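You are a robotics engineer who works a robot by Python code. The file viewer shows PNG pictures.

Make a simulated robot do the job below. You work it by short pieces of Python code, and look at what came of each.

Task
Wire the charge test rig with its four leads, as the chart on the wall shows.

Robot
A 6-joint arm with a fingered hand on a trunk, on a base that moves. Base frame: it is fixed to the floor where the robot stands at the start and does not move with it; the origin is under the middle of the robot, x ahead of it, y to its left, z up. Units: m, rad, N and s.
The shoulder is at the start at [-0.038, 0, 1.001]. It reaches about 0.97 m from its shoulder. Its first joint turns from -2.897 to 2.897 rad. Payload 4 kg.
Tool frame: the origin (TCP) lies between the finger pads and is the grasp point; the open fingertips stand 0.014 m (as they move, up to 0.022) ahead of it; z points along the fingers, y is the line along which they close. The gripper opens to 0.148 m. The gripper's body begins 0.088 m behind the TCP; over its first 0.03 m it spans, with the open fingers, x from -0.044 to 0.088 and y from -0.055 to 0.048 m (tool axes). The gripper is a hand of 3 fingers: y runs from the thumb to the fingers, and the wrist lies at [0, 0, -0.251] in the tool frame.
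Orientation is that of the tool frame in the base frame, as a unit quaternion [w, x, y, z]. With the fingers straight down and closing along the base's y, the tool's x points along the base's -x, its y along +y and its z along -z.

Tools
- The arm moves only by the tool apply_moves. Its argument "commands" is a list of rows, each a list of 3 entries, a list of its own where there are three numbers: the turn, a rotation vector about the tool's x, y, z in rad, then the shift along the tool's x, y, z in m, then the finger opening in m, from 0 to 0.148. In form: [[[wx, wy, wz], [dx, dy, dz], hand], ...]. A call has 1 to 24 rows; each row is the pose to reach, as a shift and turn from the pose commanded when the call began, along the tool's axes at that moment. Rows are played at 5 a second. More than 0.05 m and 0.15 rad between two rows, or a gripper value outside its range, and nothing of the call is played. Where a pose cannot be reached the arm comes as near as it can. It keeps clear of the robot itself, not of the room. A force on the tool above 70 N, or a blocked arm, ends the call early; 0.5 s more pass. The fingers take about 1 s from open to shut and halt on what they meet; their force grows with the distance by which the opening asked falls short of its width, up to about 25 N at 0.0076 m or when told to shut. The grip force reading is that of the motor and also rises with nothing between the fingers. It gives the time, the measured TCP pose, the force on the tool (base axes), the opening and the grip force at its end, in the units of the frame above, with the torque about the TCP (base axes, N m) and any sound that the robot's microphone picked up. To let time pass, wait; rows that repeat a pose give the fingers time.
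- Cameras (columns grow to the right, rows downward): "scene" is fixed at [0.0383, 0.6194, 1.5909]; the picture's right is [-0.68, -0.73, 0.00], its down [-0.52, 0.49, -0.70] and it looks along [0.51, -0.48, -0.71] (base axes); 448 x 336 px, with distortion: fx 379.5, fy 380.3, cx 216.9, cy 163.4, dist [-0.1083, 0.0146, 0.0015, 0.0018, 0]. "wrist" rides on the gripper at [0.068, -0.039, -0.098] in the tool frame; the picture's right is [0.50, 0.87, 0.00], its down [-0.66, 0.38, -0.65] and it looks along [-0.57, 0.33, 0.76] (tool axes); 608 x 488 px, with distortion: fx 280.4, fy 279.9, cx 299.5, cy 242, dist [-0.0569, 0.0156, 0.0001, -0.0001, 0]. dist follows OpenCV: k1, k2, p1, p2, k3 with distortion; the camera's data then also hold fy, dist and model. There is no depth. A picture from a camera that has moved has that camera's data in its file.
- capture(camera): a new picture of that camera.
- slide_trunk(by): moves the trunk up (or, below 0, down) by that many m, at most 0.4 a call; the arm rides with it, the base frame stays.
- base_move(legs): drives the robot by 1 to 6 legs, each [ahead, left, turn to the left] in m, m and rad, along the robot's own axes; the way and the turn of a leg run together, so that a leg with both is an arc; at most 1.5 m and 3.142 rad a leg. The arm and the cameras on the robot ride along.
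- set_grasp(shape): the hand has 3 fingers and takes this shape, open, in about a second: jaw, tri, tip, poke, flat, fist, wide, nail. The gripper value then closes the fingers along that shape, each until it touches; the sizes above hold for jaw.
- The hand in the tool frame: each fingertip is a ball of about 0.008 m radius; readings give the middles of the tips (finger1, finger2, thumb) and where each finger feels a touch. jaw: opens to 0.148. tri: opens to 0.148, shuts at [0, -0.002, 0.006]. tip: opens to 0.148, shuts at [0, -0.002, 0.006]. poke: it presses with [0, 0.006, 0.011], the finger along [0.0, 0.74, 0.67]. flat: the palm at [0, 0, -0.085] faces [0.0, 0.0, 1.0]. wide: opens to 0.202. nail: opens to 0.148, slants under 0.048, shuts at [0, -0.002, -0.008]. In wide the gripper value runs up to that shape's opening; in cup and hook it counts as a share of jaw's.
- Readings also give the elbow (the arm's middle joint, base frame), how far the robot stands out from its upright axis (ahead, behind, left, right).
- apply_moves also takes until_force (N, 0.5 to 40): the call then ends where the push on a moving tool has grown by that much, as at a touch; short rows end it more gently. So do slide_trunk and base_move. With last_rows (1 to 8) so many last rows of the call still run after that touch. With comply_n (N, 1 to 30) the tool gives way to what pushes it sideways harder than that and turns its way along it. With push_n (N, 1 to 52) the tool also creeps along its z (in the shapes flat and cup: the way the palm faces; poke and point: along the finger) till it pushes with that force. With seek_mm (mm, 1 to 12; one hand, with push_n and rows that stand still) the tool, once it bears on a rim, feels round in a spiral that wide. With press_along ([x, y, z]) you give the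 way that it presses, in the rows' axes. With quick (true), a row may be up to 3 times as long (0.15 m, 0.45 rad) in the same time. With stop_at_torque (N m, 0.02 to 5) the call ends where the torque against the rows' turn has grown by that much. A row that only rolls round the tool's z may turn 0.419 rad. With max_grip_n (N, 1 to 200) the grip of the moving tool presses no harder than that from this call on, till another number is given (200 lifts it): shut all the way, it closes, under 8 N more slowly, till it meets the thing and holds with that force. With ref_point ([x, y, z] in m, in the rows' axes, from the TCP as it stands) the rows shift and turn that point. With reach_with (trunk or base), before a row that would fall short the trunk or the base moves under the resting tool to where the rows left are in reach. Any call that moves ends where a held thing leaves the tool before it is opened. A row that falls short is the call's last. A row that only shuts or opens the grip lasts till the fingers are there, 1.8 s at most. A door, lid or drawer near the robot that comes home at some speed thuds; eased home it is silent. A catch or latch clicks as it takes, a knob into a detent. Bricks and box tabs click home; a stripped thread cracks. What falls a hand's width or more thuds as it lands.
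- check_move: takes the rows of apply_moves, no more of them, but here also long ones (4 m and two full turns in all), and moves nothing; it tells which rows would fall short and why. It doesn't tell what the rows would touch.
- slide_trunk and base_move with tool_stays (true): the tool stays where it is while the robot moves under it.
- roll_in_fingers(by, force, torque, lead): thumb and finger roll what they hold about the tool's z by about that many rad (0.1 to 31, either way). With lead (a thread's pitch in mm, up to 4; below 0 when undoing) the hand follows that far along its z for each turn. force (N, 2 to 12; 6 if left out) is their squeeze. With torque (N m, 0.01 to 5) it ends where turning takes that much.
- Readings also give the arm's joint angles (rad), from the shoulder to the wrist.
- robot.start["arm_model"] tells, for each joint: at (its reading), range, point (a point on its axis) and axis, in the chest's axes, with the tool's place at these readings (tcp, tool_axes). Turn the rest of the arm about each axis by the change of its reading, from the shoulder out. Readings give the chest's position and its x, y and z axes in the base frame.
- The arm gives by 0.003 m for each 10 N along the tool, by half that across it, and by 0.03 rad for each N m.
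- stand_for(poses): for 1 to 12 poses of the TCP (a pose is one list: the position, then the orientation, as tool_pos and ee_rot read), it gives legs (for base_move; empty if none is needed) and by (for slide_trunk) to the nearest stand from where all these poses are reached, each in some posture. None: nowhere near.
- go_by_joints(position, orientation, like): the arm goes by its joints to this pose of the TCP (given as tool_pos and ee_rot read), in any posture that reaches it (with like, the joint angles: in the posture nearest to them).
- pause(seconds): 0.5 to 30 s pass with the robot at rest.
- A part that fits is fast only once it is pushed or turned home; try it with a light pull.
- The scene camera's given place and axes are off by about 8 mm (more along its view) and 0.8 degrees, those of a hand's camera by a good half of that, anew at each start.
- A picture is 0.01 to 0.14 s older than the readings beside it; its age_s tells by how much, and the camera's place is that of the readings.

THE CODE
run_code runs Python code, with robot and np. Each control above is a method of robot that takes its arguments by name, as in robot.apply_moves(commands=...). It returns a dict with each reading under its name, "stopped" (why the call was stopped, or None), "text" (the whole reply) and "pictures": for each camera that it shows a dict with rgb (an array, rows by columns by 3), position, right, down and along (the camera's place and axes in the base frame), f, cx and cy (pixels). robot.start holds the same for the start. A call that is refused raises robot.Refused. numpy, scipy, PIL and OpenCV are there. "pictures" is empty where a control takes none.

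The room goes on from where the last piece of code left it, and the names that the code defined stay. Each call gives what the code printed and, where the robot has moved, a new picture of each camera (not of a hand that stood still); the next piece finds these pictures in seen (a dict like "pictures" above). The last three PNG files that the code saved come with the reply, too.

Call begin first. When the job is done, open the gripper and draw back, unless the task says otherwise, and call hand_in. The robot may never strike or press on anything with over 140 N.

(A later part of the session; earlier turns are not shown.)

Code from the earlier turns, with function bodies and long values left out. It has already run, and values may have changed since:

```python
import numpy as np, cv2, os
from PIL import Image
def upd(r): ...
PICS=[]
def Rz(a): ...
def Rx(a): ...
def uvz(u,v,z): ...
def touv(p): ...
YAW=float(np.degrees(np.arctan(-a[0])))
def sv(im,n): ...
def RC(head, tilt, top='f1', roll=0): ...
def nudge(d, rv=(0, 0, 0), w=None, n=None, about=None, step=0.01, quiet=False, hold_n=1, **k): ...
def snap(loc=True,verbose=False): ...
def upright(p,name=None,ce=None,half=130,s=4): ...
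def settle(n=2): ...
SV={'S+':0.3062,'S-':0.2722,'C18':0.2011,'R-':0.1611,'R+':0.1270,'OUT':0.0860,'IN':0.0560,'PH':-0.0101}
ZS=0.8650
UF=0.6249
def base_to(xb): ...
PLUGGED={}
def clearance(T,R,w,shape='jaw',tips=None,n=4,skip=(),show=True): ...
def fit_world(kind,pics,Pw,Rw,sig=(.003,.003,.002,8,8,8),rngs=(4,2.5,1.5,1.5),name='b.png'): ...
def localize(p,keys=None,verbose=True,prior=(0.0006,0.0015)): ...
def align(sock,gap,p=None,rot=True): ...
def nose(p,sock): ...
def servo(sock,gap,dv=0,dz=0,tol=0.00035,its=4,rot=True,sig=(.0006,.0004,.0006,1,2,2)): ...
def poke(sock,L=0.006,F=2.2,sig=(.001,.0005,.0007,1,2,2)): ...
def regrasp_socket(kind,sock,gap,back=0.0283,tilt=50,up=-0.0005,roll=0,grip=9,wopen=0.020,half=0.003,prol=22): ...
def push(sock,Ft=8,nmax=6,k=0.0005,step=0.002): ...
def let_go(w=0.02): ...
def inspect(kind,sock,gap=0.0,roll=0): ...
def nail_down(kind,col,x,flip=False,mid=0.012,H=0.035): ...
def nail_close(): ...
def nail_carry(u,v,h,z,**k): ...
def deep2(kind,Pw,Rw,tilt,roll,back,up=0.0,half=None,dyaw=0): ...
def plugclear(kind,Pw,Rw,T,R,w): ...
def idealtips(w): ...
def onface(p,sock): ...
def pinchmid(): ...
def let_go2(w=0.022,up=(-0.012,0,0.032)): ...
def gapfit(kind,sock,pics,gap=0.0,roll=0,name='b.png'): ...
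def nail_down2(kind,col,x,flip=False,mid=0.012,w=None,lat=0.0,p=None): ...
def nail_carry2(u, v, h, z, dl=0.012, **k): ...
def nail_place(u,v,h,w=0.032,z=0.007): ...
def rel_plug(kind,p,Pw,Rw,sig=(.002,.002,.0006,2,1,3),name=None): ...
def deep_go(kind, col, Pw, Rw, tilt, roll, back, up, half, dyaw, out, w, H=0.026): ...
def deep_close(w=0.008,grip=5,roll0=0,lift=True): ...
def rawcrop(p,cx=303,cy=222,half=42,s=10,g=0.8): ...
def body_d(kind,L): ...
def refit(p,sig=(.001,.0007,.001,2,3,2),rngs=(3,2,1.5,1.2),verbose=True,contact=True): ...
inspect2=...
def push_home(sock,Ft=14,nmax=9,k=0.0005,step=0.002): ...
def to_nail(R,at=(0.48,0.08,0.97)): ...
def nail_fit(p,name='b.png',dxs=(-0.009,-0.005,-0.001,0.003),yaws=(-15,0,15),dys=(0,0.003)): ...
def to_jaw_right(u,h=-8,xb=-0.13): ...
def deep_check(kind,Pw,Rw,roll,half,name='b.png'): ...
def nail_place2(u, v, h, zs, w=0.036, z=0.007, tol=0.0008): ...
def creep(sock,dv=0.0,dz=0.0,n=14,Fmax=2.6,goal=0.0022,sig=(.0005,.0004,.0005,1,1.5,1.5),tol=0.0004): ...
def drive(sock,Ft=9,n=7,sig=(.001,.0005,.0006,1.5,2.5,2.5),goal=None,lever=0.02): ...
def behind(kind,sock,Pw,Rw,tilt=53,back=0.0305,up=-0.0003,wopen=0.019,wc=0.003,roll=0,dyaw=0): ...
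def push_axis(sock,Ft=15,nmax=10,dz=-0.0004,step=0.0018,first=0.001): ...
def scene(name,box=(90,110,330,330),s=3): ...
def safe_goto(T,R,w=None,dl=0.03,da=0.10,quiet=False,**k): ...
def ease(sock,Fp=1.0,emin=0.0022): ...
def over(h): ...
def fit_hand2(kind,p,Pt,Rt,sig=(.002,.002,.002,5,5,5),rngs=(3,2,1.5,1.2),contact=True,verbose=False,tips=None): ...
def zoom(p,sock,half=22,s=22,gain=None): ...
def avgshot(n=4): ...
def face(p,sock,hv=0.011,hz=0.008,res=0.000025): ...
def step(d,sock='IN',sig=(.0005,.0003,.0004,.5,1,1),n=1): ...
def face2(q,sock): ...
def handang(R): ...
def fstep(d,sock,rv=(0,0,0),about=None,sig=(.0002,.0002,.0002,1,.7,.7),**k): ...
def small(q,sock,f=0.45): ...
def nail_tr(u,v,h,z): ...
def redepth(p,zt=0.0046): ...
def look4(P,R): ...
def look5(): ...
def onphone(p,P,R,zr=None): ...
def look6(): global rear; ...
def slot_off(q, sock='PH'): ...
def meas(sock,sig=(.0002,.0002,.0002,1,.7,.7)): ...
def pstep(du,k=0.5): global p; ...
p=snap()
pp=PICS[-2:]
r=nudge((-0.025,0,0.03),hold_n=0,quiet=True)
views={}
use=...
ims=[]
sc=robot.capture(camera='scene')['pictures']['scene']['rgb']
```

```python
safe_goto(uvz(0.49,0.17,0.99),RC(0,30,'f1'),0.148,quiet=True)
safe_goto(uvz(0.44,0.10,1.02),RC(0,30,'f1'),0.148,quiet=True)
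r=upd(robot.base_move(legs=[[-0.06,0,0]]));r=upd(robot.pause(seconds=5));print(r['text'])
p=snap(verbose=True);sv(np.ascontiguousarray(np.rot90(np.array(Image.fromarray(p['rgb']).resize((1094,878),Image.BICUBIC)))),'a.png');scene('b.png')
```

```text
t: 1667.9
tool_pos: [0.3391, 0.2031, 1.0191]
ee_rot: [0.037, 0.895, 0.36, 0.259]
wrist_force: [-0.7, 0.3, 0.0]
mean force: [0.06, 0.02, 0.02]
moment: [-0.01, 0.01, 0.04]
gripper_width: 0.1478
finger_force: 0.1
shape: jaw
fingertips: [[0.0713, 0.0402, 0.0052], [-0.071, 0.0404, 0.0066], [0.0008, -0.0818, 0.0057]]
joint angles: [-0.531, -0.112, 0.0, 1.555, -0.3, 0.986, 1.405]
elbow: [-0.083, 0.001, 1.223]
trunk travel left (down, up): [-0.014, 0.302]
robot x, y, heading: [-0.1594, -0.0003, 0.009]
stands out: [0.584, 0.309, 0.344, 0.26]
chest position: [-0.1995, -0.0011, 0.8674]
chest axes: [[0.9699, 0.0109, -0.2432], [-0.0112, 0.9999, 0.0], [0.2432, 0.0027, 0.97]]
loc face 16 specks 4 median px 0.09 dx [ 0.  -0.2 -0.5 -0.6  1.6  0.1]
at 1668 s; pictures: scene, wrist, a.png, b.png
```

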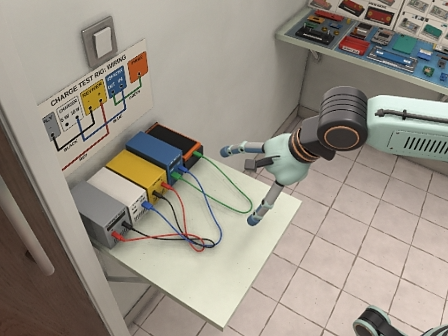

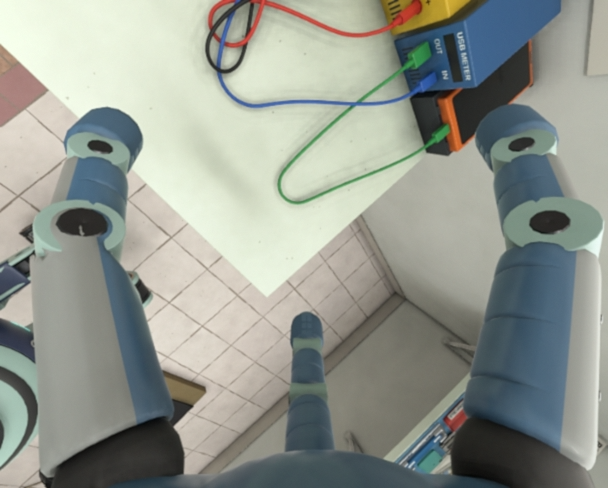

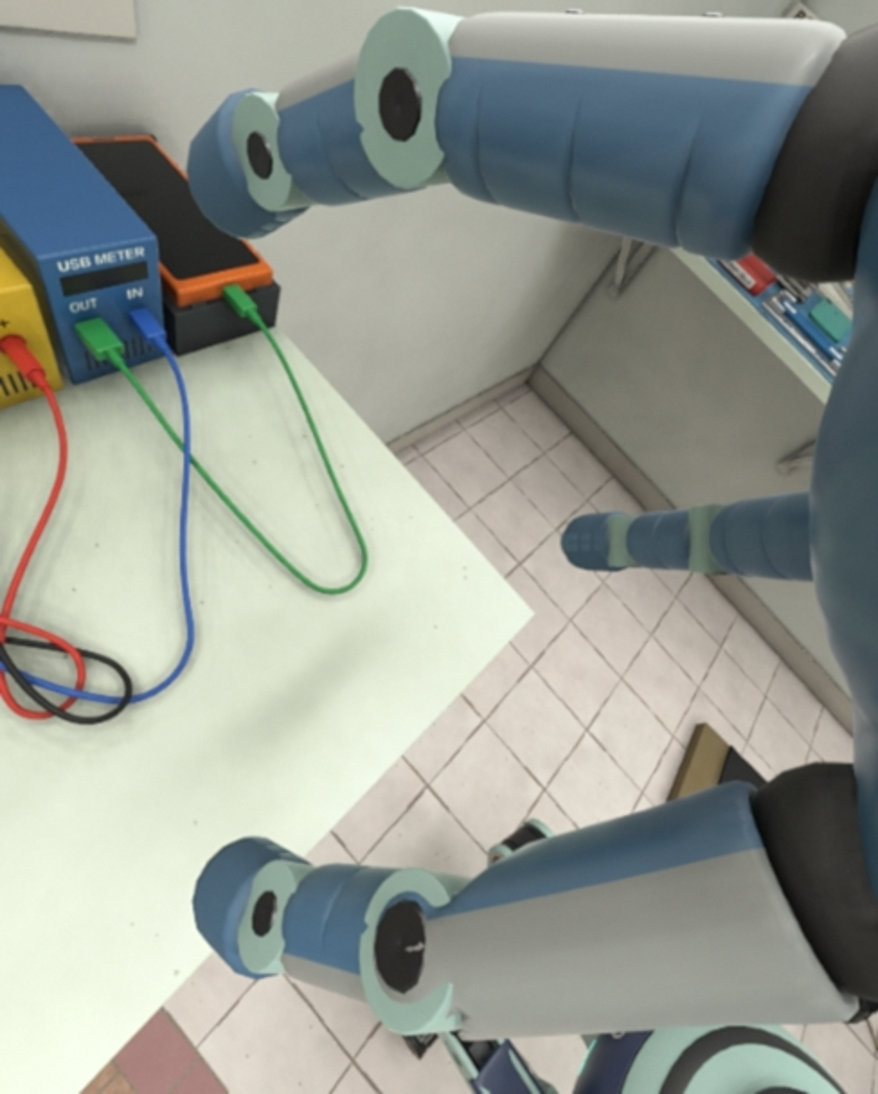

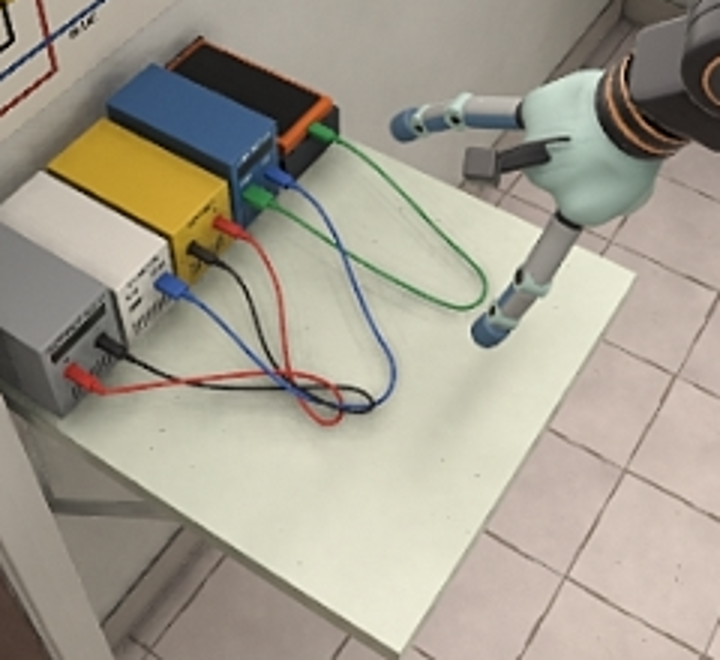

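Request:
hand_in()

```text
Handed in.
```

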